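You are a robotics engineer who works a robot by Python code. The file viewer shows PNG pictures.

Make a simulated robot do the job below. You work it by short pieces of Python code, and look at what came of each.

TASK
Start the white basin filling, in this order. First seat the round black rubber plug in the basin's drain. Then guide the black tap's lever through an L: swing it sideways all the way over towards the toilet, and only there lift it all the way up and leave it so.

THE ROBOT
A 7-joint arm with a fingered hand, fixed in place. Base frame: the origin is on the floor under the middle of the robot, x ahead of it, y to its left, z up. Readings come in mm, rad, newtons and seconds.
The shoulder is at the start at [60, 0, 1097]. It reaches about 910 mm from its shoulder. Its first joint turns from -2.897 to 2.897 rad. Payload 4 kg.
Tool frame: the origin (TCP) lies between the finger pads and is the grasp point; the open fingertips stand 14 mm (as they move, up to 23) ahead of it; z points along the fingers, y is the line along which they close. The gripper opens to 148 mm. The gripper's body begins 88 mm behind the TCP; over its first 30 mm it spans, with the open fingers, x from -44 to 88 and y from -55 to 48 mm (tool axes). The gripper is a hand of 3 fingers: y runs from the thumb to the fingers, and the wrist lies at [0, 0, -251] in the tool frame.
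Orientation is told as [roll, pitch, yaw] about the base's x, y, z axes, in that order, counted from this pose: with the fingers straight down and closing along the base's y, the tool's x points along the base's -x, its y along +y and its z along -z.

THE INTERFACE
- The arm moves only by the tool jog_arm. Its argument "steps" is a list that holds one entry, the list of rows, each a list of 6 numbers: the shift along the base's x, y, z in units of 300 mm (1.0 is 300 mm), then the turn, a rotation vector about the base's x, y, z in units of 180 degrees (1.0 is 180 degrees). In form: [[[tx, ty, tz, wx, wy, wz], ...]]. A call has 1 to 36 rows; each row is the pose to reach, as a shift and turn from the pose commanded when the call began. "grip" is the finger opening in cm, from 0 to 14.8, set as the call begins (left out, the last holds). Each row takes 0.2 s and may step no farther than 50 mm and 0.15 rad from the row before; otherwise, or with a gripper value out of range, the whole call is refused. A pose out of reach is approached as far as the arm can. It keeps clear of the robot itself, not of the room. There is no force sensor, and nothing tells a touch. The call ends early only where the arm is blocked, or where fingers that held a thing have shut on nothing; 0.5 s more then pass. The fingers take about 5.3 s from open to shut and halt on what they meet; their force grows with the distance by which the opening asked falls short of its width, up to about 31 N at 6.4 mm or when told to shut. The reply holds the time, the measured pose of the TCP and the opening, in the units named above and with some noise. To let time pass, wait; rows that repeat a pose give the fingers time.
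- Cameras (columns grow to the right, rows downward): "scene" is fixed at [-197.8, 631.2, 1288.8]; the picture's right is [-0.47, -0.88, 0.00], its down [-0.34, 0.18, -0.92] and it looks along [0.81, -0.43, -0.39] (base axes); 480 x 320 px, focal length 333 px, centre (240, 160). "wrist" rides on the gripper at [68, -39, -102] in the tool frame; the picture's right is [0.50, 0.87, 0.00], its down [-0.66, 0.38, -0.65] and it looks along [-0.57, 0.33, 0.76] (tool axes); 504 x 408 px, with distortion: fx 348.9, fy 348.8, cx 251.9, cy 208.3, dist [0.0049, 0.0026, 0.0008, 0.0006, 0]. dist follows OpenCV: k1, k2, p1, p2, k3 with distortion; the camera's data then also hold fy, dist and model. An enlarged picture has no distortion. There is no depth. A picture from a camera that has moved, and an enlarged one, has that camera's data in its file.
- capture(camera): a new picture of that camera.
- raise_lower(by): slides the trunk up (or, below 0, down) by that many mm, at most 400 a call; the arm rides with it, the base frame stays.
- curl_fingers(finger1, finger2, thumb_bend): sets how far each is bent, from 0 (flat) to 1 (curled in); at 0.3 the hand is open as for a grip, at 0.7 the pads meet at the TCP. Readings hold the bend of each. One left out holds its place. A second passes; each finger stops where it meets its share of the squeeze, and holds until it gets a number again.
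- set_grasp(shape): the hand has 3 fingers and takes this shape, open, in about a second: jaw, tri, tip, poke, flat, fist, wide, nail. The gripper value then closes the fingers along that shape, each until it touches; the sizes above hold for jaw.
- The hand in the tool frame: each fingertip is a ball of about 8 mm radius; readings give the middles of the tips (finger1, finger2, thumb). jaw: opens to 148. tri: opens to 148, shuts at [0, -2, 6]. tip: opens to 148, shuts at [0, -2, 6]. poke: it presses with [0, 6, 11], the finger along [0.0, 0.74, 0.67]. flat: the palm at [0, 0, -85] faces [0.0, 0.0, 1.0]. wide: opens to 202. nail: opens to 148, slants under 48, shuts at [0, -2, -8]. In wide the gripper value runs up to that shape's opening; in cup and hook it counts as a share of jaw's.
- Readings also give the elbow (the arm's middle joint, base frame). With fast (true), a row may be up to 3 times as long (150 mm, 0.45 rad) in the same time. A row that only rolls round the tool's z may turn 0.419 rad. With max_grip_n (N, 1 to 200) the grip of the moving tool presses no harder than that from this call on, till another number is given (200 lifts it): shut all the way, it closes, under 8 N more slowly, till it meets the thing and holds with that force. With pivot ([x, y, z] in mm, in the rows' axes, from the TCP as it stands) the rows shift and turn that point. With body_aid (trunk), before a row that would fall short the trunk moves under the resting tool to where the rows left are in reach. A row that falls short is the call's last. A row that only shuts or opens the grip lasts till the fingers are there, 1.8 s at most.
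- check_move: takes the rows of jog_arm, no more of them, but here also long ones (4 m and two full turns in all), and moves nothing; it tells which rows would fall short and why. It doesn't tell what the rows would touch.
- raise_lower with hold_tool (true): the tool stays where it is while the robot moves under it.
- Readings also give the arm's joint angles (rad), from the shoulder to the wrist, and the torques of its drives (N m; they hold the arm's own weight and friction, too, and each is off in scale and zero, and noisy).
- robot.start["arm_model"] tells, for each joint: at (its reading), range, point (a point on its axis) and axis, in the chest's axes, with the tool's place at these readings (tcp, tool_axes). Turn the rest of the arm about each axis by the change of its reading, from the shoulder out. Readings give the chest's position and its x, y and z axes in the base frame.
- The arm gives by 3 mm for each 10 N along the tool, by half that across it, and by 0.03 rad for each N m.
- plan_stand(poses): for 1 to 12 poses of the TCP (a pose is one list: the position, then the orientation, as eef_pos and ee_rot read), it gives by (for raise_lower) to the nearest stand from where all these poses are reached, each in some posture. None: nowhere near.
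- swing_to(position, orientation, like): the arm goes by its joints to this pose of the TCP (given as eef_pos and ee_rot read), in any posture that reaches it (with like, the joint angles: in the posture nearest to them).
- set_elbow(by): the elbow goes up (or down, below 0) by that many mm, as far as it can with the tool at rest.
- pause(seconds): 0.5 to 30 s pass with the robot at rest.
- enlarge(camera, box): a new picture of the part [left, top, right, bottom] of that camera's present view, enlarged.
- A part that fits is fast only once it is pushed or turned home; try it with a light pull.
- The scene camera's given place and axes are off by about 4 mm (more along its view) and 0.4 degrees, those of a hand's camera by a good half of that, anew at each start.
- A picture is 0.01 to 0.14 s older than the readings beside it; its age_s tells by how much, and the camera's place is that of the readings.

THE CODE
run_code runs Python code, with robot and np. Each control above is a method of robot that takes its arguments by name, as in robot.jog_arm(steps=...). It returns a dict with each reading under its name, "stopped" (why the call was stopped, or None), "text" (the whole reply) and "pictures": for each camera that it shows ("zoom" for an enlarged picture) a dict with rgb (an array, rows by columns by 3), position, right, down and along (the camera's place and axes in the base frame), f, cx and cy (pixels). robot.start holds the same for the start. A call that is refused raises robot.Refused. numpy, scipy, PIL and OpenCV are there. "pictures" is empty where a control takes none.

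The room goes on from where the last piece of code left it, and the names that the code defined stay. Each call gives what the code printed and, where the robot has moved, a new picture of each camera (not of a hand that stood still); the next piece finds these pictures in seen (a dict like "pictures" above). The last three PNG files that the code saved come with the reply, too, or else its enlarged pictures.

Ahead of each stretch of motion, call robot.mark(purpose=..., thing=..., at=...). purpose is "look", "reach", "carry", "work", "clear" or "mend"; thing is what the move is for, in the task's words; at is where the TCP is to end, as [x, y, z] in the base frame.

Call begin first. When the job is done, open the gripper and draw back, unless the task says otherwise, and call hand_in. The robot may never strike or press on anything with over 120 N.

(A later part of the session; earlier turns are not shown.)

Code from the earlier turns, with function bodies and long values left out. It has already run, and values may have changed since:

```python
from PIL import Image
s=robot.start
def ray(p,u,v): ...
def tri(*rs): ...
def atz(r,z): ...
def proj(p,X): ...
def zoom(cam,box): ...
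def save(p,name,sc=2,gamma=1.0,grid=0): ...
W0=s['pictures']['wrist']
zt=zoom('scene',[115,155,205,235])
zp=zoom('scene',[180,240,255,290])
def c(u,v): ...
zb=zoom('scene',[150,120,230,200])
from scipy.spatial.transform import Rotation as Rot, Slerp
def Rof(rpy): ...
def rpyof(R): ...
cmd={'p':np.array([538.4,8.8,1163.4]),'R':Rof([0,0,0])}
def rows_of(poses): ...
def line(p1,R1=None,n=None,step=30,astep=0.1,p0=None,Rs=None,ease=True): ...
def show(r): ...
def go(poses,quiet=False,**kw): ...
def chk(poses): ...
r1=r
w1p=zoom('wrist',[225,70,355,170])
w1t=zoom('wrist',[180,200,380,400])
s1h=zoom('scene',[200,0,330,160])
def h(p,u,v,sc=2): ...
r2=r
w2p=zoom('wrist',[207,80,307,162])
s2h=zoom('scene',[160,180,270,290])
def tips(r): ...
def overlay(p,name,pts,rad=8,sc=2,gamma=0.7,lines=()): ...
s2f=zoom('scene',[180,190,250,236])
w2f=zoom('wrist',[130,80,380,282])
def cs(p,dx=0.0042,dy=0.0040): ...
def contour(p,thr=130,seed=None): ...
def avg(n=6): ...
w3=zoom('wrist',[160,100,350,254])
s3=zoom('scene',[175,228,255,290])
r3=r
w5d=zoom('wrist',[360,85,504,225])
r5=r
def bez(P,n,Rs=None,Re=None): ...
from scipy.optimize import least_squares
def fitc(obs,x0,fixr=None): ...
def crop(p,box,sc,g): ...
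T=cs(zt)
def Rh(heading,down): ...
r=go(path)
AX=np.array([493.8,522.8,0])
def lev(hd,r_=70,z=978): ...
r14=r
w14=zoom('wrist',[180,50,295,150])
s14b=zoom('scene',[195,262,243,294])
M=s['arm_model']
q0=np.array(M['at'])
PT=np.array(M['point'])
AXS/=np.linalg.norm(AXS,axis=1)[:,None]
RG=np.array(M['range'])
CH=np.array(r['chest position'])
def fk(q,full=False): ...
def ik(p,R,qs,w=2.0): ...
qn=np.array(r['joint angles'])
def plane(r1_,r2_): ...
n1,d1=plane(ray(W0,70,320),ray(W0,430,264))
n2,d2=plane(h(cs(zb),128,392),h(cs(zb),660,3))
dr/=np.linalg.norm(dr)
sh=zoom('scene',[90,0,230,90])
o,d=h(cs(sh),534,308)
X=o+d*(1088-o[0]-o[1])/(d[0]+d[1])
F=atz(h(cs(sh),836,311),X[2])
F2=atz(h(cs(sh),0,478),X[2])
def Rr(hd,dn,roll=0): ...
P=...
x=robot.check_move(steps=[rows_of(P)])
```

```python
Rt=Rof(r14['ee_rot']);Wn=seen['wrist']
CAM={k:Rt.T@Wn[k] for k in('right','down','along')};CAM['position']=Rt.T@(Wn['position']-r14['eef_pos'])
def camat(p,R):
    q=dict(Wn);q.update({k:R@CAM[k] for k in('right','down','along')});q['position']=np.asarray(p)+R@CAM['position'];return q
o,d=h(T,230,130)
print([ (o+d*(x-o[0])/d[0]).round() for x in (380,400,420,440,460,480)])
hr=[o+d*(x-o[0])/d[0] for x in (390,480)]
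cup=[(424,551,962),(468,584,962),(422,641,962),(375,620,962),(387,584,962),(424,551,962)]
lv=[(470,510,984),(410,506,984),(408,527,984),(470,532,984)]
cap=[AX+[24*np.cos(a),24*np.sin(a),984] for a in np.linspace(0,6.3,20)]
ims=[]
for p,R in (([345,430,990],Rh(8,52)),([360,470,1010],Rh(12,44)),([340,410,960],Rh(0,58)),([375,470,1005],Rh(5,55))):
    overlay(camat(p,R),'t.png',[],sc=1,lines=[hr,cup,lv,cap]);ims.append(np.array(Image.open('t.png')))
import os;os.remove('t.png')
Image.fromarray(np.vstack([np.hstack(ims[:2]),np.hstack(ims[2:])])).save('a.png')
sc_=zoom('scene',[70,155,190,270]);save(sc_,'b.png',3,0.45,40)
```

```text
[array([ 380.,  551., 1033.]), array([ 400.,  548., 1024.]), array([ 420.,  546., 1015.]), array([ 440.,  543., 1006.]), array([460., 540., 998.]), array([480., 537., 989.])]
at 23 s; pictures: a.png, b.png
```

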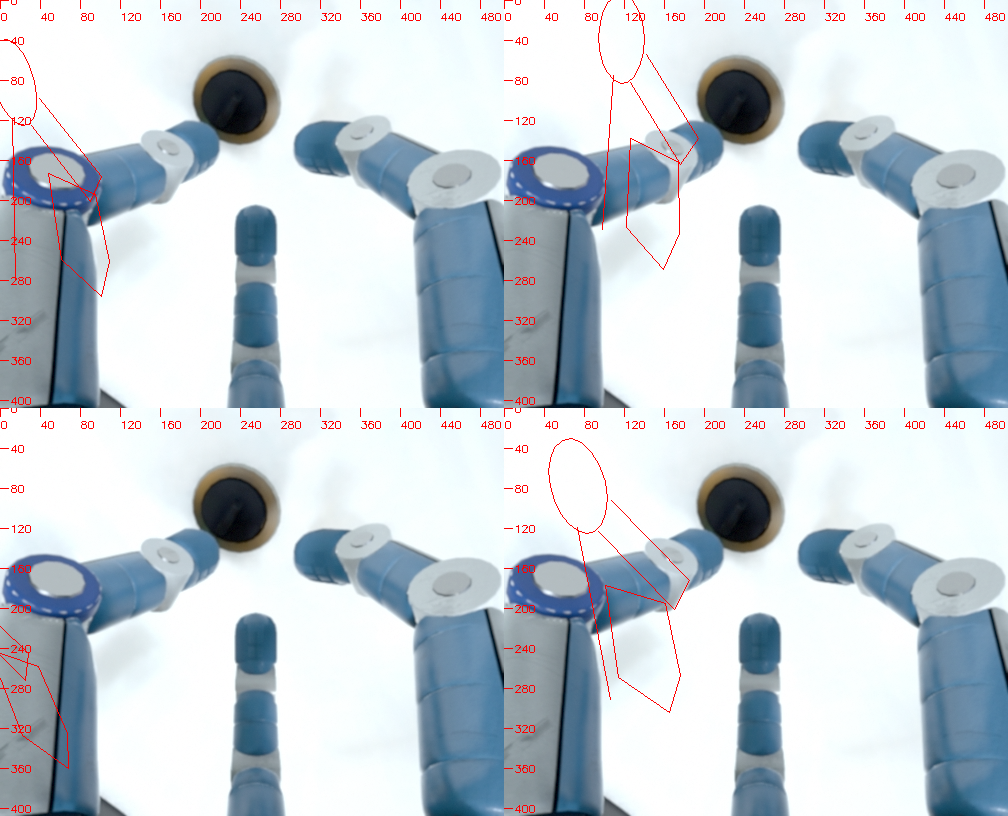

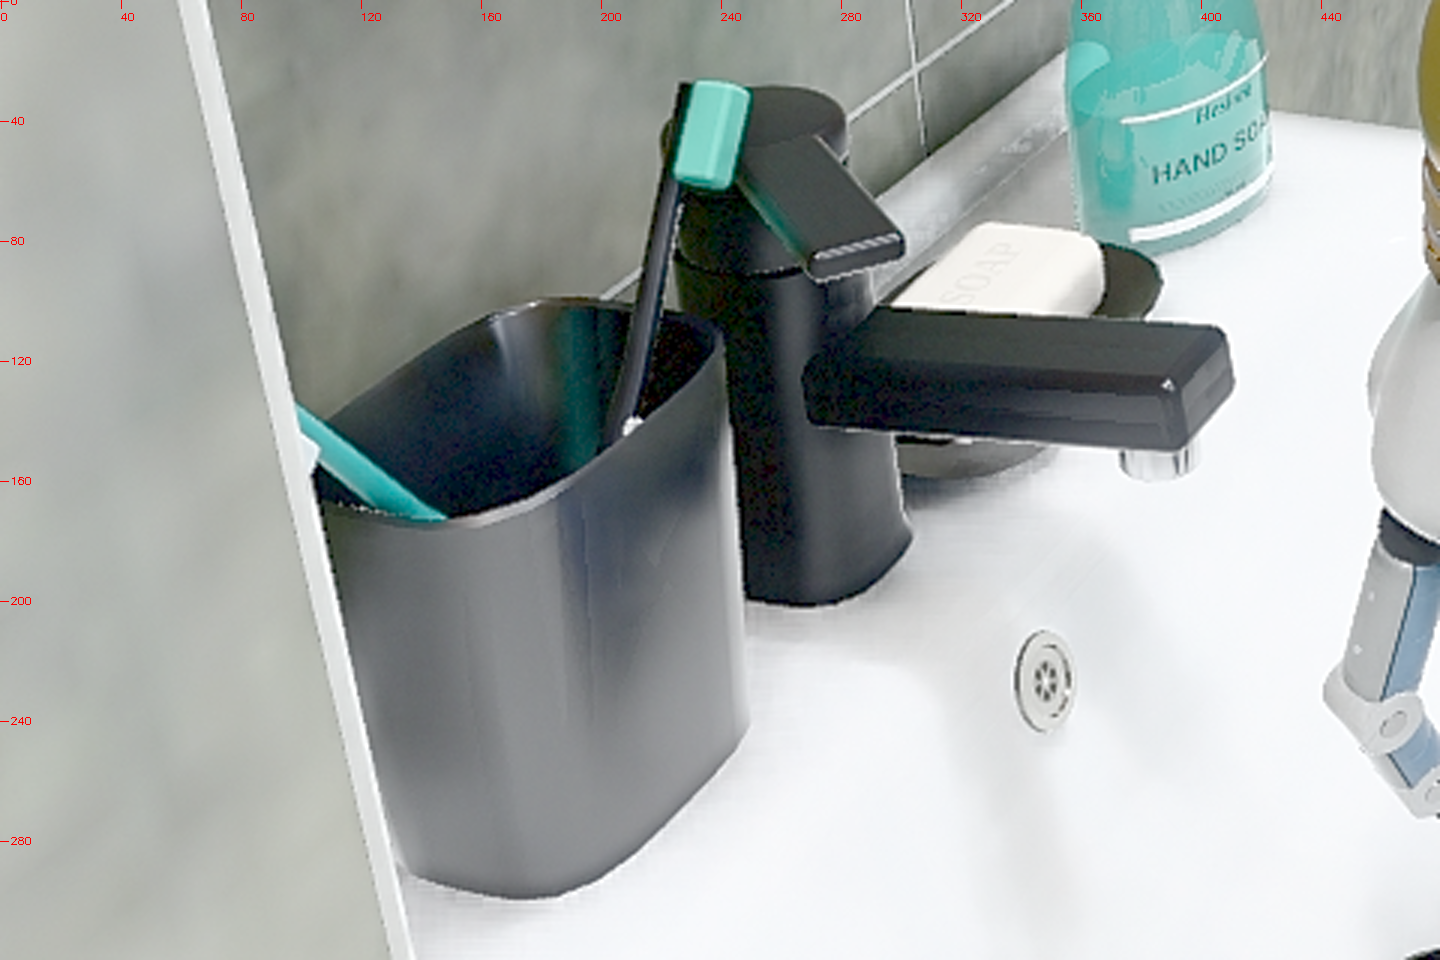

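```python
robot.mark(purpose='reach',thing="black tap's lever",at=[421,517,982])
path=bez([cmd['p'],[320,378,940],[328,430,1030],[364,484,1024]],12,Re=Rh(10,43))
r=go(path);r15=r
W15=seen['wrist']
w15=zoom('wrist',[40,0,260,180]);save(w15,'a.png',2,0.5,40)
s15=zoom('scene',[70,135,190,250]);save(s15,'b.png',2,0.5,40)
```

```text
stopped None
t 25.8
eef_pos [364.1, 484.1, 1023.3]
ee_rot [-0.816, -0.001, 1.745]
width 31.6
bend [0.61, 0.61, 0.61]
fingertips [[20.9, 11.6, 6.4], [-21.1, 11.8, 6.1], [0.7, -23.7, 5.8]]
joint angles [-1.33, 0.511, -0.038, 1.745, -1.084, 0.817, -1.257]
joint torques [-0.39, -16.3, -0.72, -6.43, -0.62, 0.36, -0.4]
elbow [106.0, 190.6, 1371.7]
trunk travel left (down, up) [-532.0, 58.0]
cmd [ 364.  484. 1024.] [-0.82   0.     1.745]
at 26 s; pictures: scene, wrist, a.png, b.png
```

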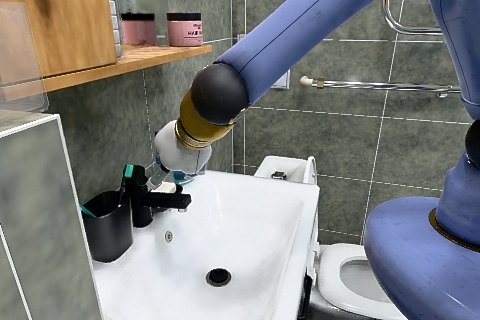

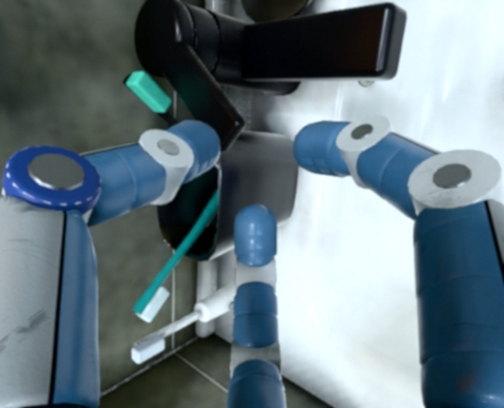

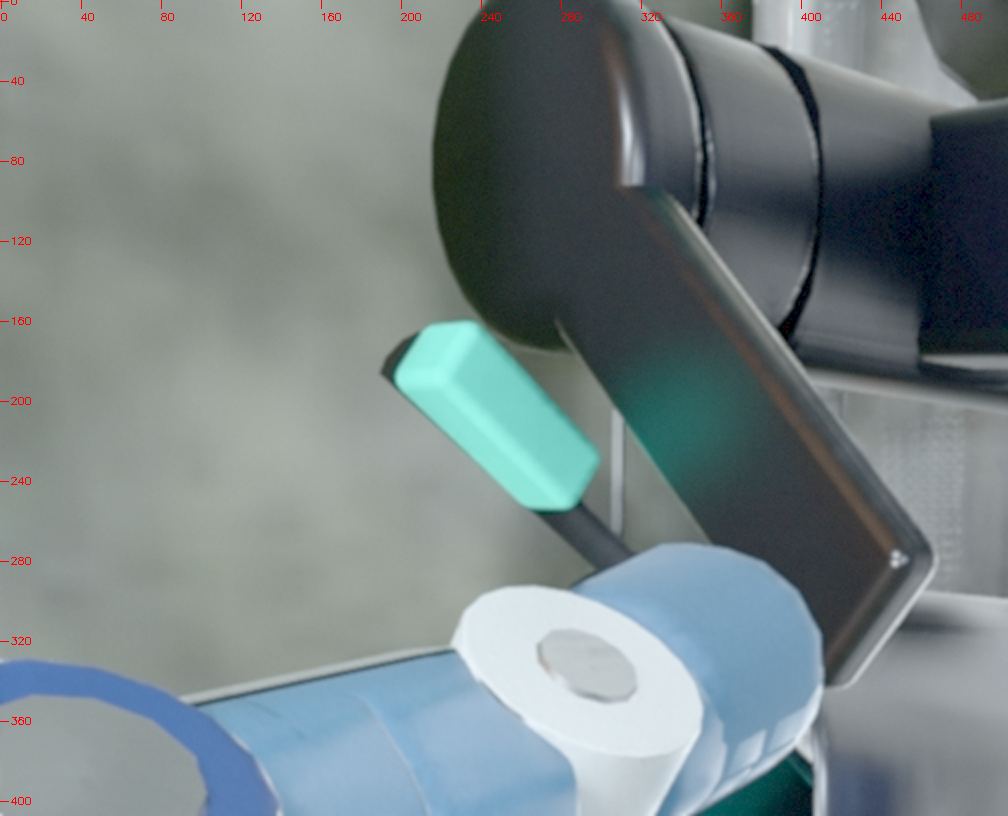

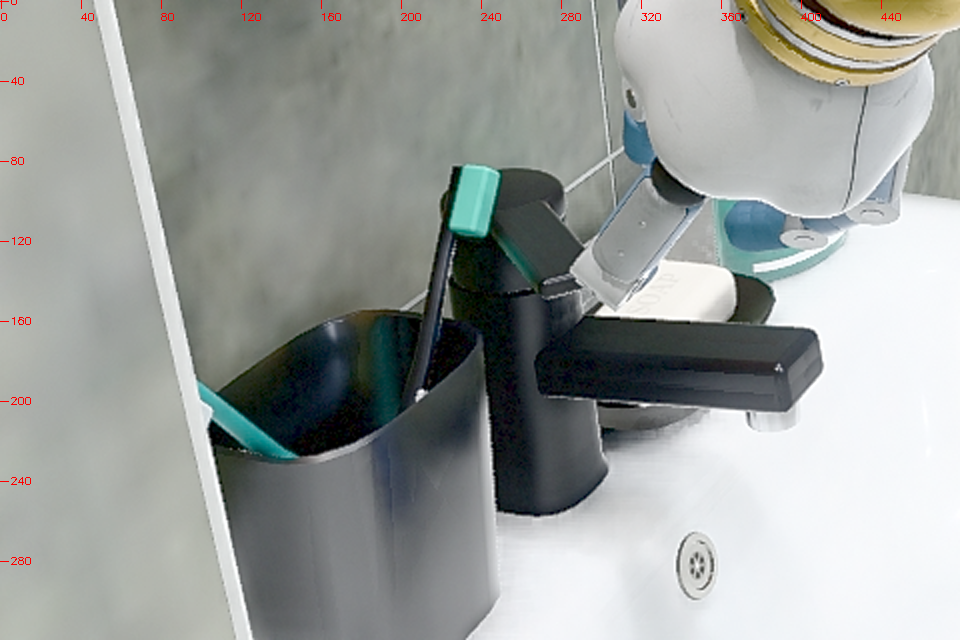

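```python
print('head top',tri(h(T,240,83),h(w15,435,350)),'head bottom',tri(h(T,226,172),h(w15,562,490)))
print('head corner',tri(h(T,262,84),h(w15,470,325)),tri(h(T,252,175),h(w15,597,460)))
print('tip corner',tri(h(T,412,224),h(w15,900,559),h(w1t,618,634)),tri(h(T,416,244),h(w15,935,560)),tri(h(T,333,268),h(w15,848,685)))
print('root right',tri(h(T,333,128),h(w15,622,188)),atz(h(w15,622,188),983.5),'root left',atz(h(w15,557,320),983.5),atz(h(w15,708,540),983.5))
print('cap',fitc([(w15,[(482,2),(452,48),(436,110),(432,170),(440,235),(460,290),(490,328)]),(T,[(275,83),(310,84),(345,94),(361,112)]),(w1t,[(192,675),(205,705),(240,720),(290,727)])],[494,523,983,22]))
print('seam',fitc([(w15,[(775,50),(803,90),(818,170),(817,250),(795,320)]),(T,[(200,240),(225,257),(270,264),(310,262)]),(w1t,[(205,550),(230,527),(275,517),(315,520)])],[494,523,953,22]))
w15c=zoom('wrist',[130,110,330,280]);save(w15c,'a.png',2,0.5,40)
C=cs(sc_)
rimpx=[(318,503),(380,517),(450,521),(520,505),(575,475),(640,420),(700,370),(720,338),(700,318),(630,303),(550,299),(490,315),(420,352),(330,410)]
overlay(w15c,'a.png',[],gamma=0.5,lines=[[atz(h(C,u,v,3),z) for u,v in rimpx] for z in (960,)])
rim=np.array([atz(h(C,u,v,3),960) for u,v in rimpx]);print(rim)
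```

```text
head top (array([ 471.7,  533.5, 1003.2]), [1.8, 1.8]) head bottom (array([457.6, 542.3, 986. ]), [1.1, 1.1])
head corner (array([ 470.5,  528. , 1001.9]), [2.2, 2.2]) (array([457.3, 536. , 983.9]), [1.2, 1.2])
tip corner (array([411.1, 504.8, 983.5]), [2.0, 2.1, 1.6]) (array([413.4, 504.7, 976.2]), [1.5, 1.5]) (array([411.5, 526.1, 975.6]), [1.5, 1.5])
root right (array([478.6, 510.2, 982.8]), [1.4, 1.4]) [476.2 508.3 983.5] root left [474.7 528.6 983.5] [434.4 525.6 983.5]
cap (array([493.96, 520.34, 983.98,  20.35]), np.float64(2.5))
seam (array([491.95, 521.49, 951.97,  24.88]), np.float64(1.56))
[[391.2 640.9 960. ]
 [378.9 629.6 960. ]
 [370.2 616.4 960. ]
 [369.8 602.3 960. ]
 [377.  589.8 960. ]
 [394.6 572.9 960. ]
 [411.6 556.3 960. ]
 [425.2 549.  960. ]
 [437.7 551.3 960. ]
 [453.7 565.1 960. ]
 [465.1 582.3 960. ]
 [463.3 596.5 960. ]
 [451.7 613.8 960. ]
 [432.6 635.2 960. ]]
at 26 s; pictures: a.png
```

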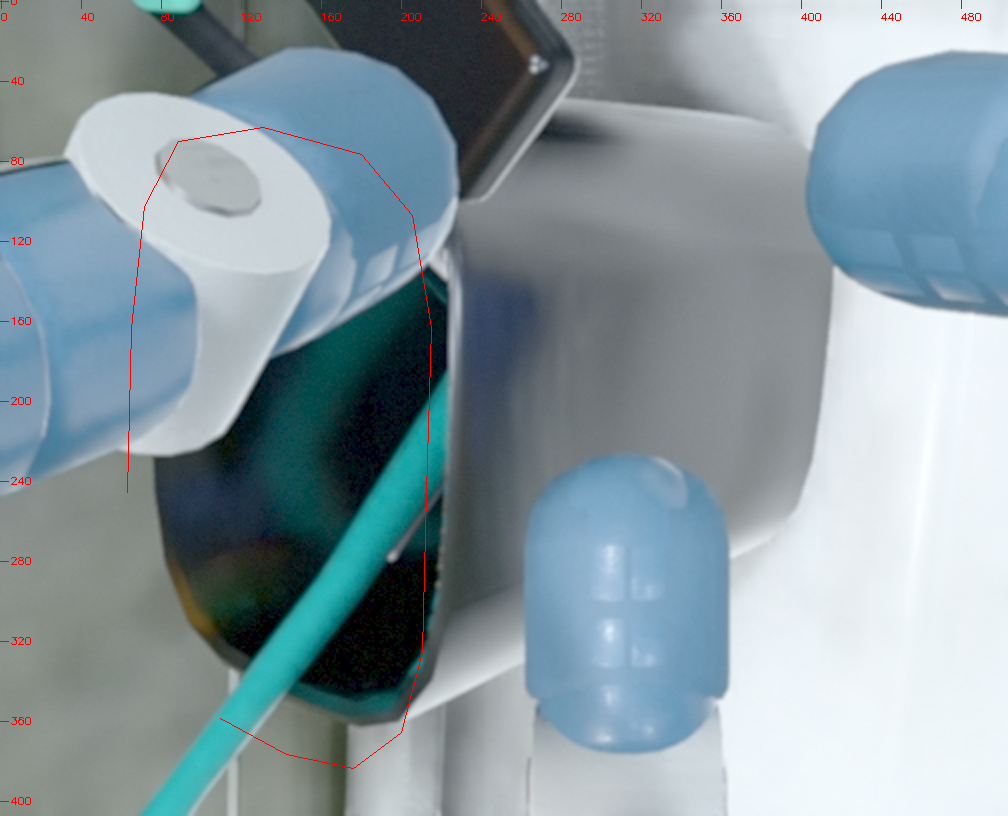

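```python
views={'w1p':(w1p,r1,0),'w1t':(w1t,r1,0),'w2p':(w2p,r2,1),'w2f':(w2f,r2,1),'w3':(w3,r3,2),'w5d':(w5d,r5,3),'w14':(w14,r14,4),'w15':(w15,r15,5),'W15':(W15,r15,5)}
w15s=zoom('wrist',[300,0,430,100]);views['w15s']=(w15s,r15,5);save(w15s,'a.png',2,0.5,40)
sviews={'zp':zp,'zt':zt,'s14b':s14b,'s2f':s2f,'s2h':s2h,'s1h':s1h,'s3':s3}
tracks={'drain':[('zp',493.5,474.5),('w1p',751,388),('w5d',597,444)],
'tabn':[('zp',396,87),('w1p',208,410),('w2p',595,418),('w3',520,315)],
'tabf':[('zp',292,91),('w1p',172,519),('w2p',422,700)],
'tabn2':[('s14b',563,148),('w14',487,390)],'tabf2':[('s14b',381,159),('w14',360,618)],
'over':[('s2h',319*2/3,494*2/3),('w1t',442,81)],
'tipR':[('zt',408,226),('w1t',616,634),('w15',900,559)],
'tipL':[('zt',331,246),('w1t',627,673)],
'root':[('zt',333,128),('w15',622,188)],
'spR':[('zt',718,316),('w1t',547,253)],'spL':[('zt',671,371),('w1t',640,299)],
'head':[('zt',232,129),('w15',497,416)]}
def pert(p,dp,dr):
    Q=Rot.from_rotvec(dr).as_matrix();q=dict(p);q['position']=p['position']+dp
    for k in('right','down','along'): q[k]=Q@p[k]
    return q
def cam_of(name,x):
    if name in sviews: return pert(sviews[name],x[:3],x[3:6])
    p,rr,i=views[name];R=Rof(rr['ee_rot']);n=x[12+6*i:18+6*i]
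    return pert(p,R@x[6:9]+n[:3],R@x[9:12]+n[3:])
names=list(tracks)
X0=np.array([tri(*[h(cam_of(n,np.zeros(48)),u,v) for n,u,v in tracks[k]])[0] for k in names])
def res(x):
    out=list(x[:3]/3)+list(x[3:6]/0.005)+list(x[6:9]/1.5)+list(x[9:12]/0.003)+list((x[12:48].reshape(6,6)/[.5,.5,.5,.002,.002,.002]).ravel())
    for k,X in zip(names,x[48:].reshape(-1,3)):
        for n,u,v in tracks[k]:
            p=cam_of(n,x);out+=list((proj(p,X)-[u/2,v/2])/p['f']*((X-p['position'])@p['along'])/0.6)
    for n,rr,uv in (('s2f',r2,((311,472),(618,466),(474,316))),('s1h',r1,((545,570),(340,557),(464,510))),('s3',r3,((322,255),(467,250),(401,160)))):
        p=cam_of(n,x);X=tips(rr).mean(0);out+=list((proj(p,X)-np.mean(uv,0)/2)/p['f']*((X-p['position'])@p['along'])/1.2)
    p=cam_of('w2f',x);X=tips(r2)+x[18:21];out+=list((proj(p,X).mean(0)-np.mean([(190,240),(829,250),(508,632)],0)/2)/p['f']*130/0.8)
    return out
o=least_squares(res,np.r_[np.zeros(48),X0.ravel()],x_scale='jac');xb=o.x
print(o.cost,xb[:12].round(4))
for k,X in zip(names,xb[48:].reshape(-1,3)): print(k,X.round(1),tri(*[h(cam_of(n,xb),u,v) for n,u,v in tracks[k]])[1])
A15,AT,A1=cam_of('w15',xb),cam_of('zt',xb),cam_of('w1t',xb)
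print('cap',fitc([(A15,[(452,48),(436,110),(432,170),(440,235),(460,290)]),(AT,[(275,83),(310,84),(345,94)]),(A1,[(205,705),(240,720),(290,727)])],[494,523,983,22]))
print('seam',fitc([(A15,[(775,50),(803,90),(818,170),(817,250),(795,320)]),(AT,[(200,240),(225,257),(270,264),(310,262)]),(A1,[(205,550),(230,527),(275,517),(315,520)])],[494,523,953,22]))
print('cap low',fitc([(A15,[(672,30),(692,70),(705,130),(705,190),(700,222)]),(A1,[(205,625),(235,606),(280,599),(315,601)]),(AT,[(208,185),(240,191),(360,150)])],[494,523,975,22]))
zt_=xb[48:].reshape(-1,3)[names.index('tipR')][2]
print([atz(h(A15,*uv),zt_) for uv in ((557,320),(708,540),(680,235),(880,520))],[atz(h(AT,*uv),zt_) for uv in ((333,128),(412,222),(258,150),(327,243))])
```

```text
9.235099945671884 [ 3.3257e+00 -3.0368e+00 -4.4599e+00  7.0000e-04  2.3000e-03 -1.5000e-03
 -1.1995e+00  7.9800e-02  1.3660e-01  1.7000e-03 -1.0000e-04  1.9000e-03]
drain [359.8 389.6 736. ] [0.1, 0.3, 0.2]
tabn [446.  370.7 755.8] [0.1, 0.3, 0.3, 0.3]
tabf [454.4 389.1 755.7] [0.0, 0.3, 0.3]
tabn2 [358.  378.3 755. ] [0.0, 0.0]
tabf2 [365.  397.8 755.9] [0.1, 0.1]
over [444.7 473.5 822.3] [0.0, 0.0]
tipR [412.5 506.1 982. ] [0.5, 0.4, 0.5]
tipL [410.5 526.  982.1] [0.2, 0.2]
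root [476.4 510.4 983.7] [0.1, 0.1]
spR [417.9 426.3 933.5] [0.2, 0.2]
spL [397.9 446.8 932.3] [0.3, 0.3]
head [463.8 537.9 994.8] [0.2, 0.2]
cap (array([495.66, 522.1 , 981.9 ,  21.92]), np.float64(1.61))
seam (array([494.29, 522.34, 949.2 ,  23.02]), np.float64(1.34))
cap low (array([494.16, 522.26, 970.29,  21.84]), np.float64(0.87))
[array([476.6, 532. , 982. ]), array([435.7, 528.9, 982. ]), array([465.9, 507.7, 982. ]), array([417.9, 505. , 982. ])] [array([480.4, 509.7, 982. ]), array([414.7, 505.1, 982. ]), array([475.7, 530.5, 982. ]), array([413.1, 526.4, 982. ])]
at 26 s; pictures: a.png
```

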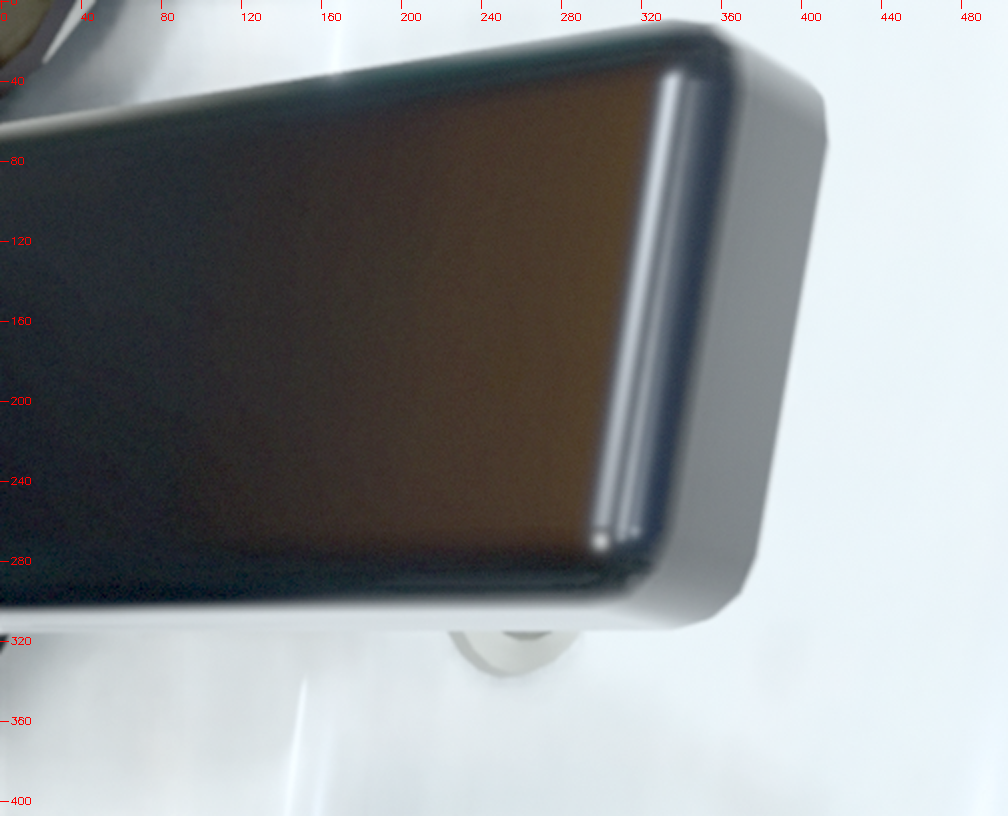

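```python
AX=np.array([494.6,522.2,0]);a0=4.3;DN=40
GL=lev(a0,70,980.5);RL=Rh(a0+2,DN)
robot.mark(purpose='reach',thing="black tap's lever",at=GL.round(1).tolist())
path=bez([cmd['p'],lev(a0+1,118,990),lev(a0,105,980),lev(a0,88,980.5),GL],8,Re=RL)
print([p.round(1) for p,R in path])
r=go(path);r16=r
w16=zoom('wrist',[110,40,380,260]);save(w16,'a.png',2,0.5,40)
s16=zoom('scene',[100,145,200,225]);save(s16,'b.png',2,0.5,40)
```

```text
[array([ 368.4,  492.2, 1013.6]), array([ 374.7,  500.9, 1001.9]), array([382.5, 507.8, 992. ]), array([391.5, 512.2, 985.4]), array([401.1, 514.5, 982. ]), array([410.6, 515.8, 980.7]), array([418.8, 516.5, 980.5]), array([424.8, 517. , 980.5])]
stopped None
t 27.8
eef_pos [426.3, 517.0, 980.4]
ee_rot [-0.875, 0.0, 1.681]
width 31.6
bend [0.61, 0.61, 0.61]
fingertips [[20.9, 11.6, 6.4], [-21.1, 11.8, 6.1], [0.7, -23.7, 5.8]]
joint angles [-1.29, 0.74, -0.084, 1.529, -1.136, 0.803, -1.208]
joint torques [-0.67, -19.77, -1.37, -5.9, -0.7, 0.31, -0.4]
elbow [135.5, 242.5, 1321.6]
trunk travel left (down, up) [-532.0, 58.0]
cmd [424.8 517.  980.5] [-0.873  0.     1.681]
at 28 s; pictures: scene, wrist, a.png, b.png
```

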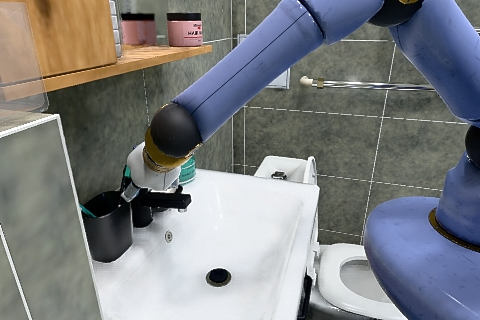

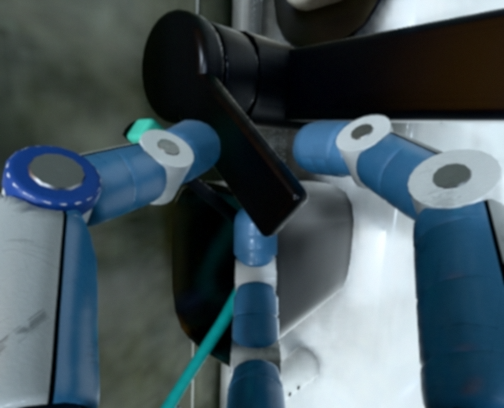

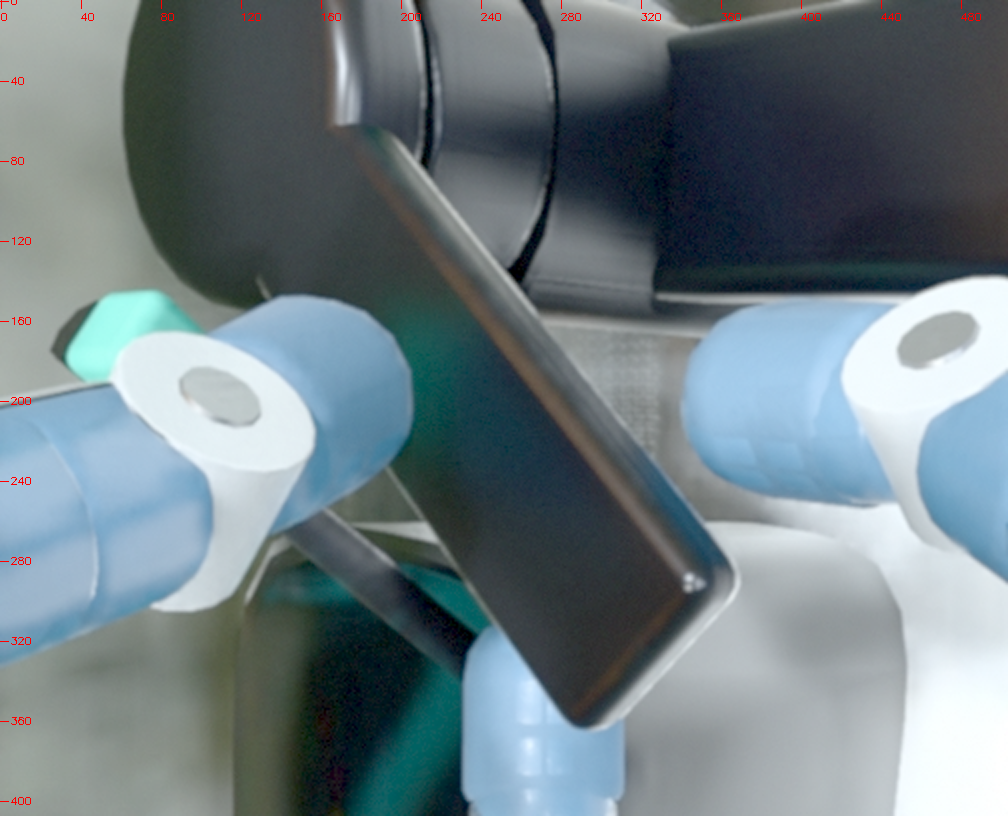

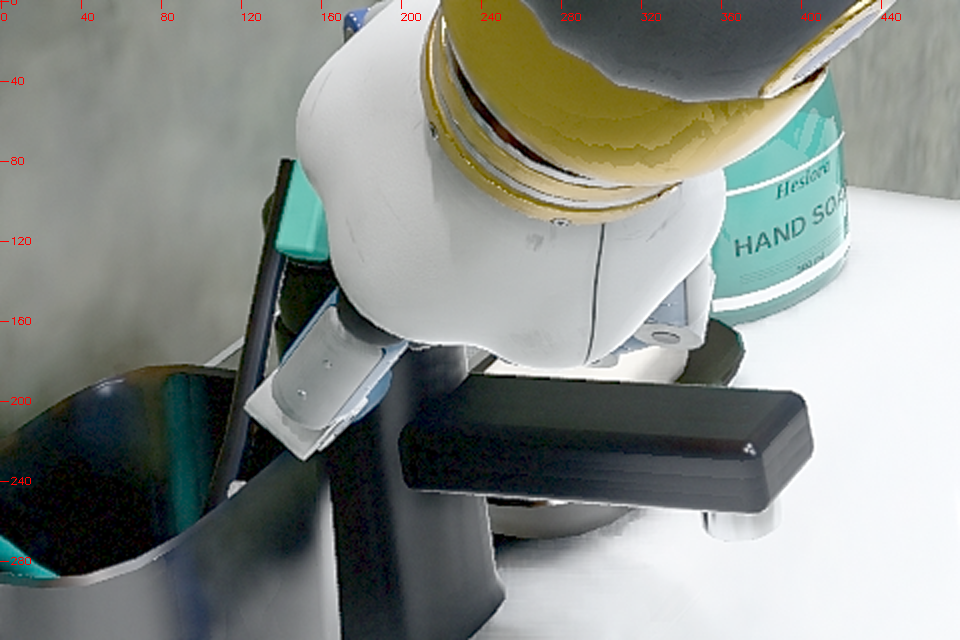

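```python
def cw(p,rr):
    R=Rof(rr['ee_rot']);return pert(p,R@xb[6:9],R@xb[9:12])
def csb(p): return pert(p,xb[:3],xb[3:6])
print(tri(h(cw(w16,r16),692,583),h(AT,408,226)),tri(h(cw(w16,r16),333,127),h(AT,333,128)))
r=go([(GL,RL)]*4,grip=0,max_grip_n=16);r17=r
w17=zoom('wrist',[110,0,390,260]);save(w17,'a.png',2,0.5,40)
print(tips(r))
```

```text
(array([412.4, 506. , 981.7]), [0.8, 0.8]) (array([475.8, 510.2, 983.5]), [0.6, 0.6])
stopped None
t 29.6
eef_pos [426.9, 516.4, 981.9]
ee_rot [-0.88, -0.001, 1.68]
width 18.0
bend [0.68, 0.69, 0.64]
fingertips [[8.5, 8.9, 3.6], [-9.9, 9.1, 3.7], [0.2, -16.0, 5.1]]
joint angles [-1.29, 0.742, -0.086, 1.525, -1.138, 0.805, -1.206]
joint torques [-1.33, -18.89, 0.41, -5.36, 0.0, 0.19, -0.43]
elbow [134.5, 243.2, 1321.2]
trunk travel left (down, up) [-532.0, 58.0]
cmd [424.8 517.  980.5] [-0.873  0.     1.681]
[[424.94665492 507.64411178 972.73818444]
 [422.89121956 525.92922594 972.53872165]
 [440.9638329  517.73162142 990.98214669]]
at 30 s; pictures: scene, wrist, a.png
```

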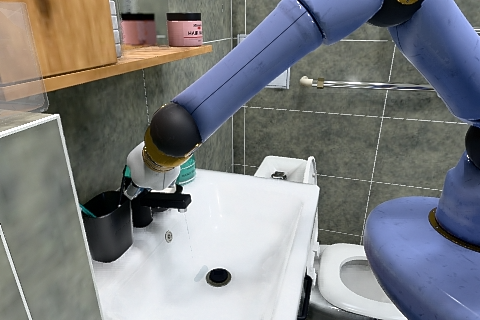

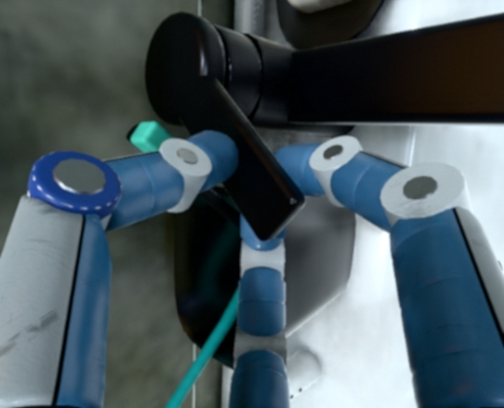

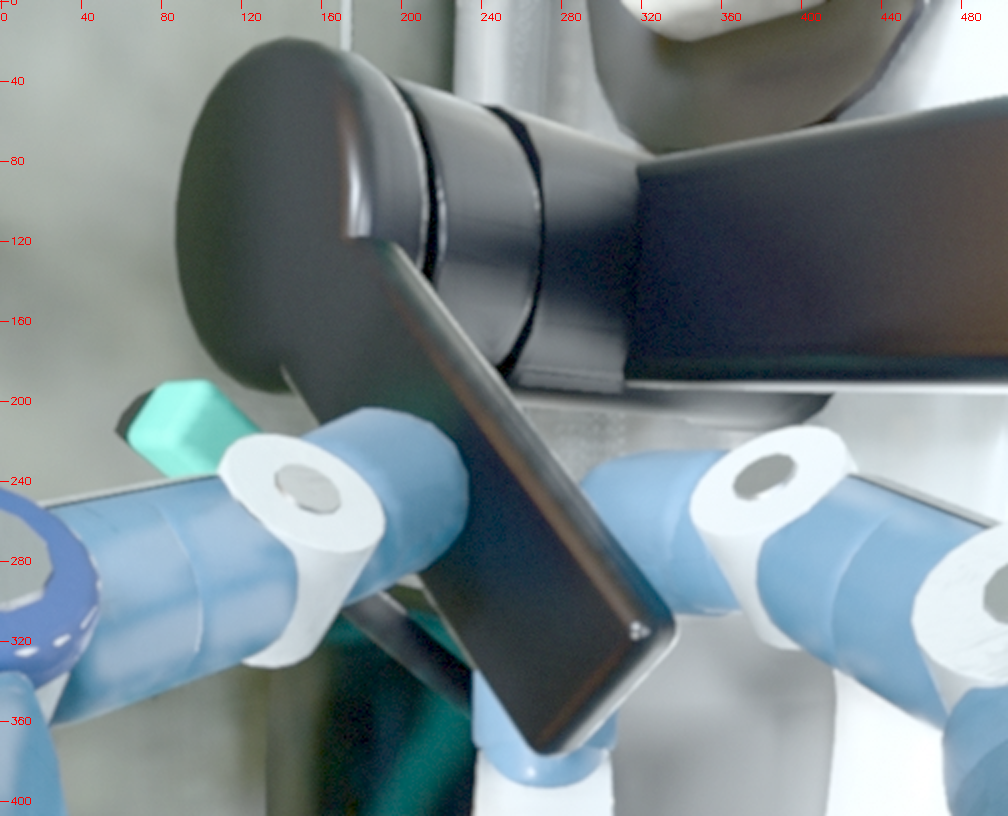

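```python
robot.mark(purpose='mend',thing="black tap's lever",at=[425,517,976])
r=go([(lev(a0,70,976.0),RL)]);r18=r
w18=zoom('wrist',[110,0,390,260]);save(w18,'a.png',2,0.5,40)
s18=zoom('scene',[150,195,260,295]);save(s18,'b.png',2,1.5,40)
def tipz(p,rr,u,v,rad=83.7):
    o,d=h(cw(p,rr),u,v);ts=np.linspace(60,200,1401);X=o+ts[:,None]*d
    i=np.argmin(np.abs(np.linalg.norm(X[:,:2]-AX[:2],axis=1)-rad));X=X[i]
    return X.round(1),round(np.degrees(np.arctan2(*(AX[:2]-X[:2])[::-1]))-6.9,1)
print(tipz(w16,r16,692,583),tipz(w17,r17,637,631))
```

```text
stopped None
t 30.9
eef_pos [425.4, 517.8, 977.6]
ee_rot [-0.881, -0.003, 1.682]
width 19.1
bend [0.68, 0.69, 0.64]
fingertips [[9.1, 8.9, 3.6], [-9.1, 8.2, 4.1], [0.2, -18.8, 5.3]]
joint angles [-1.293, 0.747, -0.089, 1.529, -1.145, 0.801, -1.192]
joint torques [-2.3, -15.85, 0.38, -3.7, 0.33, -0.08, -0.39]
elbow [133.0, 244.2, 1316.7]
trunk travel left (down, up) [-532.0, 58.0]
cmd [424.8 517.  976. ] [-0.873  0.     1.681]
(array([412.4, 506.2, 980. ]), np.float64(4.1)) (array([412.7, 505. , 984.1]), np.float64(5.0))
at 31 s; pictures: scene, wrist, a.png, b.png
```

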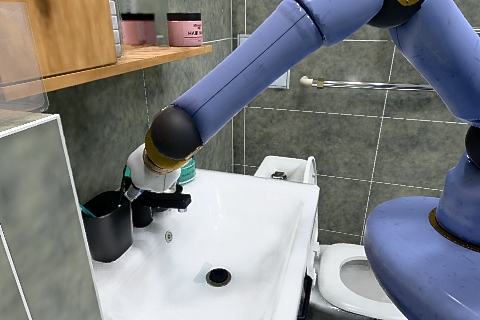

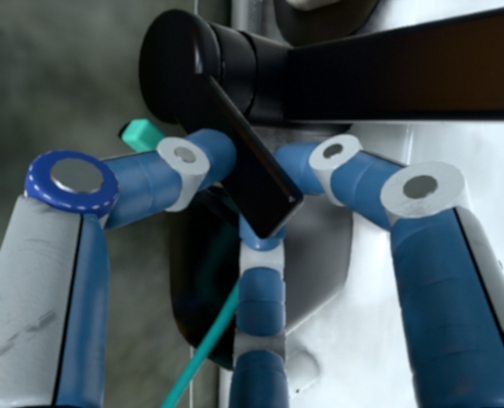

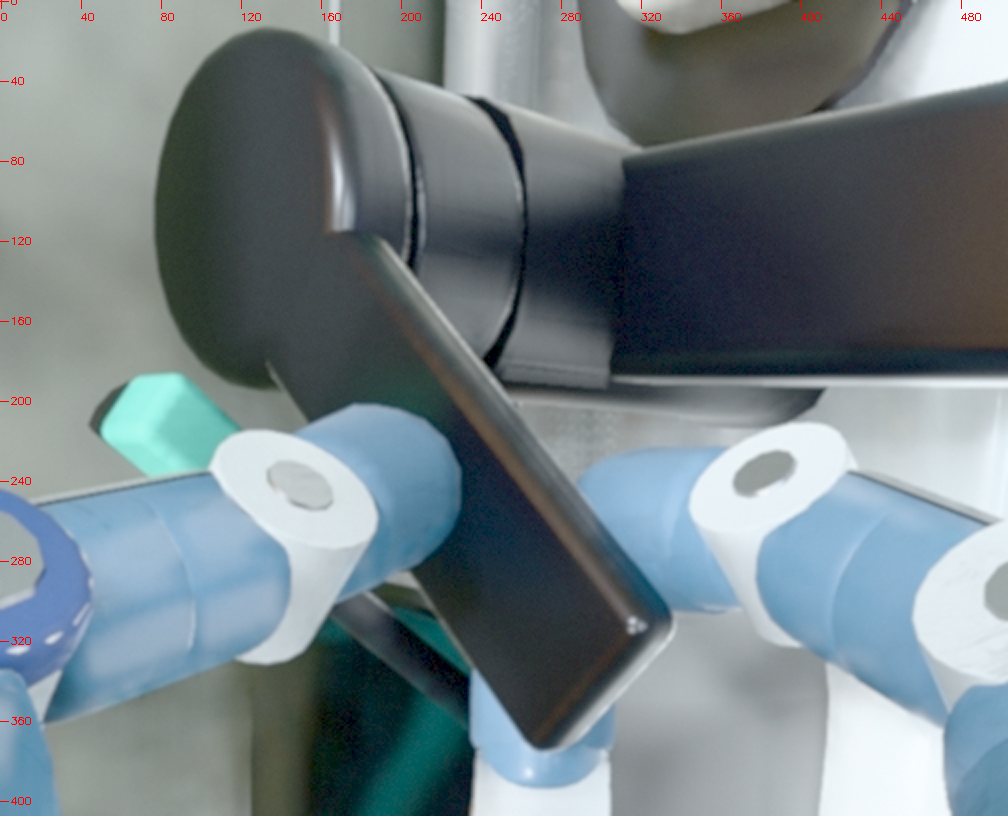

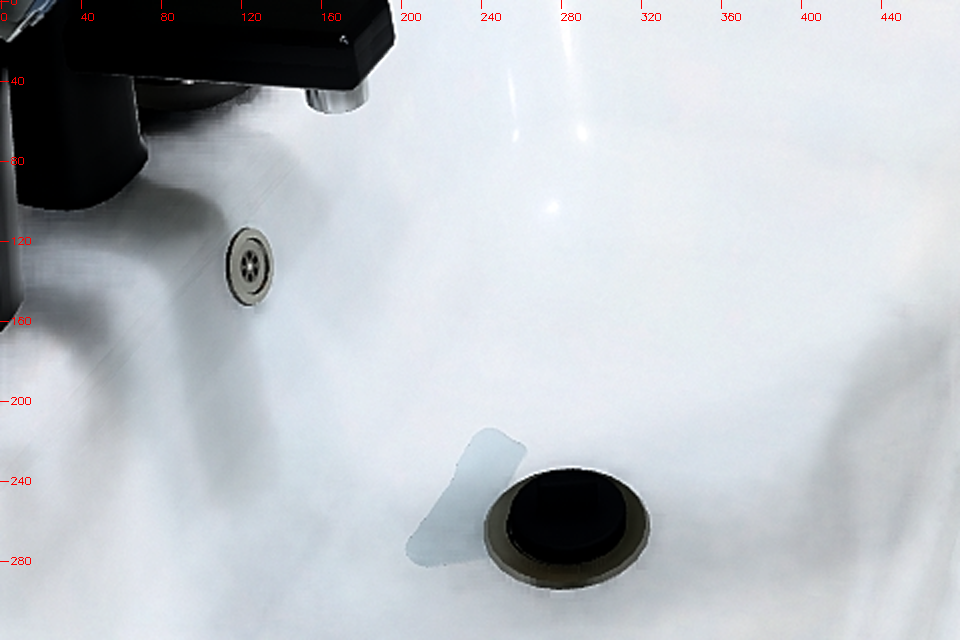

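```python
print(tipz(w18,r18,632,626))
def arc(a,z=975.5,dn=DN): return (lev(a,70,z),Rh(a+2,dn))
for dn in (40,43):
    q=np.array(r['joint angles'])
    for a in range(8,100,6):
        q,e=ik(*arc(a,dn=dn),q);print(dn,a,q.round(2),round(e,1))
n=24
ts=np.arange(1,n+1)/n;ts=0.6*ts+0.4*(3*ts**2-2*ts**3)
path=[arc(a0+(83-a0)*t) for t in ts]
chk(path+[arc(a) for a in (86,90,95,100,105)])
```

```text
(array([412.5, 506. , 982.2]), np.float64(4.3))
40 8 [-1.29  0.71 -0.1   1.6  -1.2   0.72 -1.18] 0.0
40 14 [-1.28  0.66 -0.13  1.71 -1.31  0.6  -1.14] 0.0
40 20 [-1.27  0.62 -0.16  1.8  -1.47  0.49 -1.08] 0.0
40 26 [-1.24  0.58 -0.17  1.87 -1.68  0.39 -0.96] 0.0
40 32 [-1.13  0.54 -0.1   1.93 -1.97  0.33 -0.81] 0.0
40 38 [-0.96  0.52  0.04  1.97 -2.26  0.31 -0.68] 0.0
40 44 [-0.76  0.52  0.21  1.99 -2.51  0.29 -0.6 ] 0.0
40 50 [-0.55  0.54  0.38  2.   -2.73  0.26 -0.57] 0.0
40 56 [-0.33  0.58  0.57  1.98 -2.86  0.21 -0.62] 0.0
40 62 [-0.14  0.66  0.75  1.95 -2.86  0.14 -0.82] 0.0
40 68 [-0.03  0.74  0.85  1.91 -2.86  0.05 -0.98] 0.0
40 74 [ 0.03  0.8   0.9   1.84 -2.86 -0.07 -1.12] 0.0
40 80 [ 0.06  0.85  0.91  1.76 -2.86 -0.2  -1.24] 0.0
40 86 [ 0.05  0.89  0.9   1.67 -2.86 -0.35 -1.33] 0.0
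40 92 [ 0.03  0.93  0.87  1.56 -2.86 -0.5  -1.42] 0.0
40 98 [-0.01  0.98  0.83  1.43 -2.86 -0.65 -1.49] 0.0
43 8 [-1.24  0.71 -0.06  1.58 -1.13  0.73 -1.27] 0.0
43 14 [-1.23  0.65 -0.08  1.68 -1.22  0.61 -1.26] 0.0
43 20 [-1.22  0.61 -0.11  1.77 -1.33  0.49 -1.23] 0.0
43 26 [-1.2   0.57 -0.14  1.84 -1.49  0.37 -1.17] 0.0
43 32 [-1.14  0.54 -0.13  1.89 -1.73  0.27 -1.05] 0.0
43 38 [-0.98  0.52  0.01  1.93 -2.03  0.24 -0.91] 0.0
43 44 [-0.77  0.51  0.19  1.95 -2.28  0.21 -0.83] 0.0
43 50 [-0.56  0.53  0.38  1.96 -2.47  0.18 -0.81] 0.0
43 56 [-0.37  0.57  0.54  1.95 -2.62  0.13 -0.85] 0.0
43 62 [-0.22  0.63  0.67  1.92 -2.72  0.06 -0.91] 0.0
43 68 [-0.11  0.68  0.75  1.87 -2.79 -0.03 -1.  ] 0.0
43 74 [-0.05  0.74  0.81  1.81 -2.84 -0.14 -1.08] 0.0
43 80 [-0.01  0.8   0.83  1.73 -2.86 -0.26 -1.18] 0.0
43 86 [-0.01  0.85  0.83  1.64 -2.86 -0.39 -1.28] 0.0
43 92 [-0.02  0.89  0.8   1.53 -2.86 -0.53 -1.37] 0.0
43 98 [-0.06  0.94  0.77  1.41 -2.86 -0.68 -1.45] 0.0
every row is in reach
fingertips at the last pose, as now bent (base frame): [[523.0, 455.0, 967.0], [505.0, 450.0, 967.0], [509.0, 469.0, 987.0]]
at 31 s; pictures: scene, wrist
```

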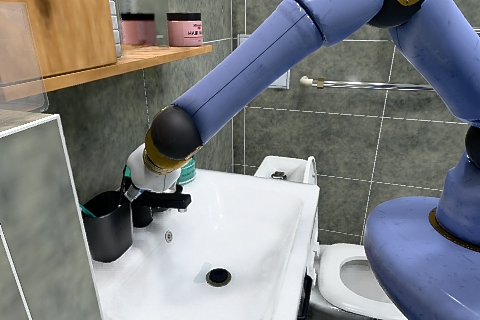

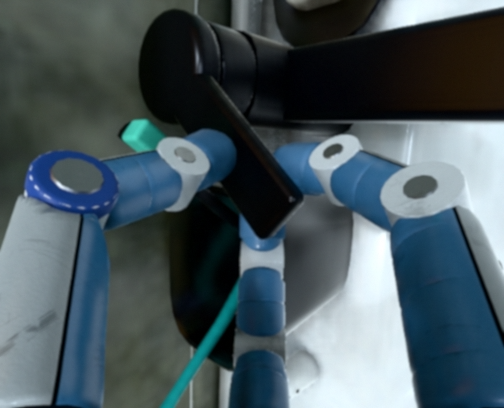

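```python
robot.mark(purpose='work',thing="black tap's lever",at=lev(88,70,975.5).round(1).tolist())
path=[arc(a,975.3,40+2*(a-a0)/(32-a0)) for a in (6.5,10,14,18,22,26,29.5,32)]
r=go(path);r19=r
w19=zoom('wrist',[110,0,390,260]);save(w19,'a.png',2,0.5,40)
s19=zoom('scene',[100,150,260,295]);save(s19,'b.png',2,1.0,40)
print(tips(r))
```

```text
stopped None
t 33.0
eef_pos [436.6, 488.0, 978.3]
ee_rot [-0.853, -0.002, 2.164]
width 17.8
bend [0.69, 0.69, 0.64]
fingertips [[9.2, 9.1, 4.0], [-7.0, 8.4, 3.7], [0.0, -16.7, 5.3]]
joint angles [-1.19, 0.543, -0.178, 1.904, -1.859, 0.272, -0.901]
joint torques [0.22, -14.39, -0.44, -3.63, -0.02, 0.07, -0.39]
elbow [142.2, 187.6, 1365.3]
trunk travel left (down, up) [-532.0, 58.0]
cmd [435.2 485.1 975.3] [-0.838  0.     2.164]
[[439.26789118 478.72596259 968.7960752 ]
 [430.40697146 492.28808109 969.55307151]
 [449.02781936 496.3569703  987.39342363]]
at 33 s; pictures: scene, wrist, a.png, b.png
```

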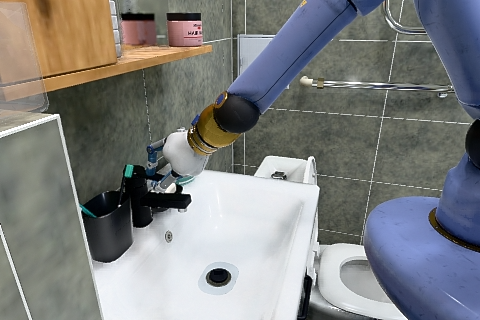

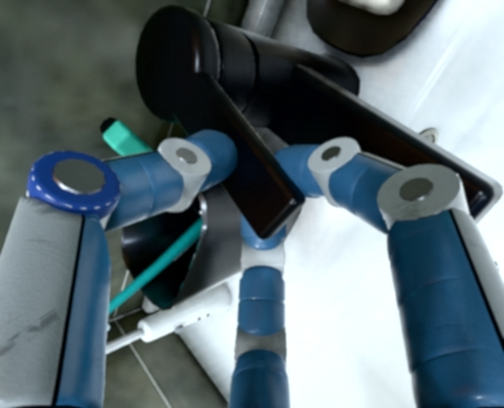

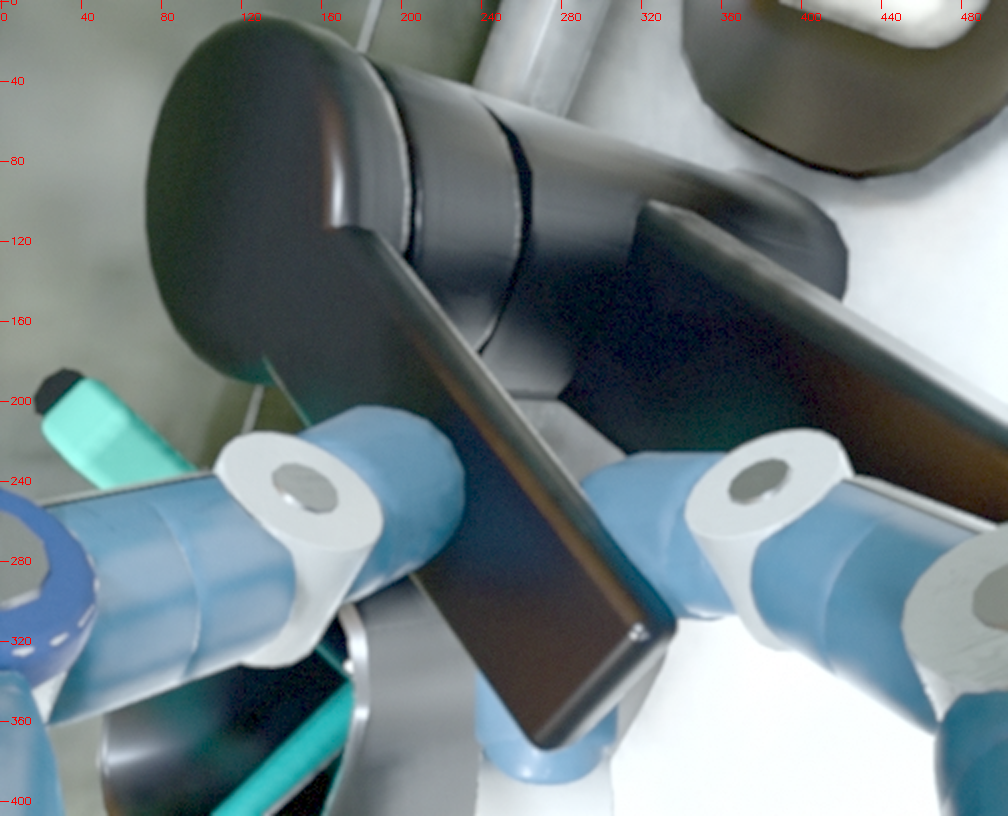

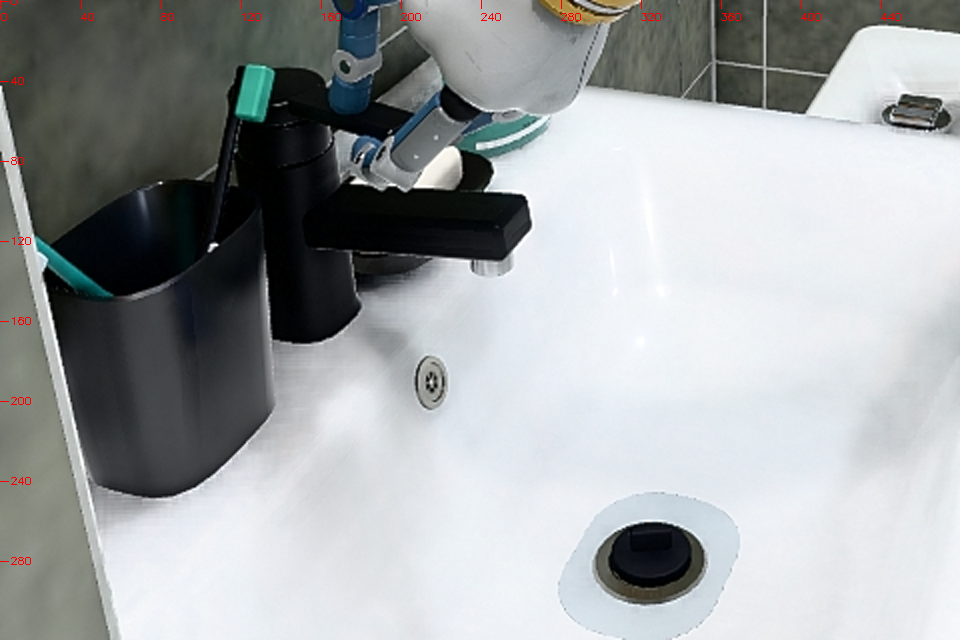

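```python
print(tipz(w19,r19,636,631))
path=[arc(a,975.0,42) for a in (34,37,40,43,46,49,52,55,58,61,64,67,70,73,76,79,82,84.5,86)]
chk(path+[arc(a,975,42) for a in (90,95,100)])
r=go(path);r20=r
w20=zoom('wrist',[110,0,390,260]);save(w20,'a.png',2,0.5,40)
s20=zoom('scene',[110,125,215,215]);save(s20,'b.png',2,0.5,40)
def pol(p): 
    d=AX[:2]-np.asarray(p)[:2];return round(float(np.degrees(np.arctan2(d[1],d[0]))),1),round(float(np.linalg.norm(d)),1),round(float(p[2]),1)
print(pol(r19['eef_pos']),pol(r['eef_pos']),[pol(t) for t in tips(r)])
```

```text
(array([428.1, 471.3, 980.8]), np.float64(30.5))
every row is in reach
fingertips at the last pose, as now bent (base frame): [[517.0, 452.0, 966.0], [500.0, 449.0, 966.0], [504.0, 468.0, 985.0]]
stopped None
t 37.3
eef_pos [489.3, 453.6, 978.1]
ee_rot [-0.848, 0.001, 3.114]
width 17.8
bend [0.69, 0.69, 0.64]
fingertips [[9.2, 9.1, 4.0], [-8.6, 8.3, 3.5], [-0.5, -17.7, 6.0]]
joint angles [0.009, 0.855, 0.84, 1.646, -2.812, -0.384, -1.347]
joint torques [1.29, -15.02, 2.05, -3.96, -0.39, 0.38, -0.37]
elbow [328.6, 25.2, 1299.2]
trunk travel left (down, up) [-532.0, 58.0]
cmd [489.7 452.4 975. ] [-0.838  0.     3.107]
(30.5, 67.3, 978.3) (85.6, 68.8, 978.1) [(93.0, 72.0, 968.6), (78.9, 72.6, 969.6), (84.2, 52.7, 987.4)]
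at 37 s; pictures: scene, wrist, a.png, b.png
```

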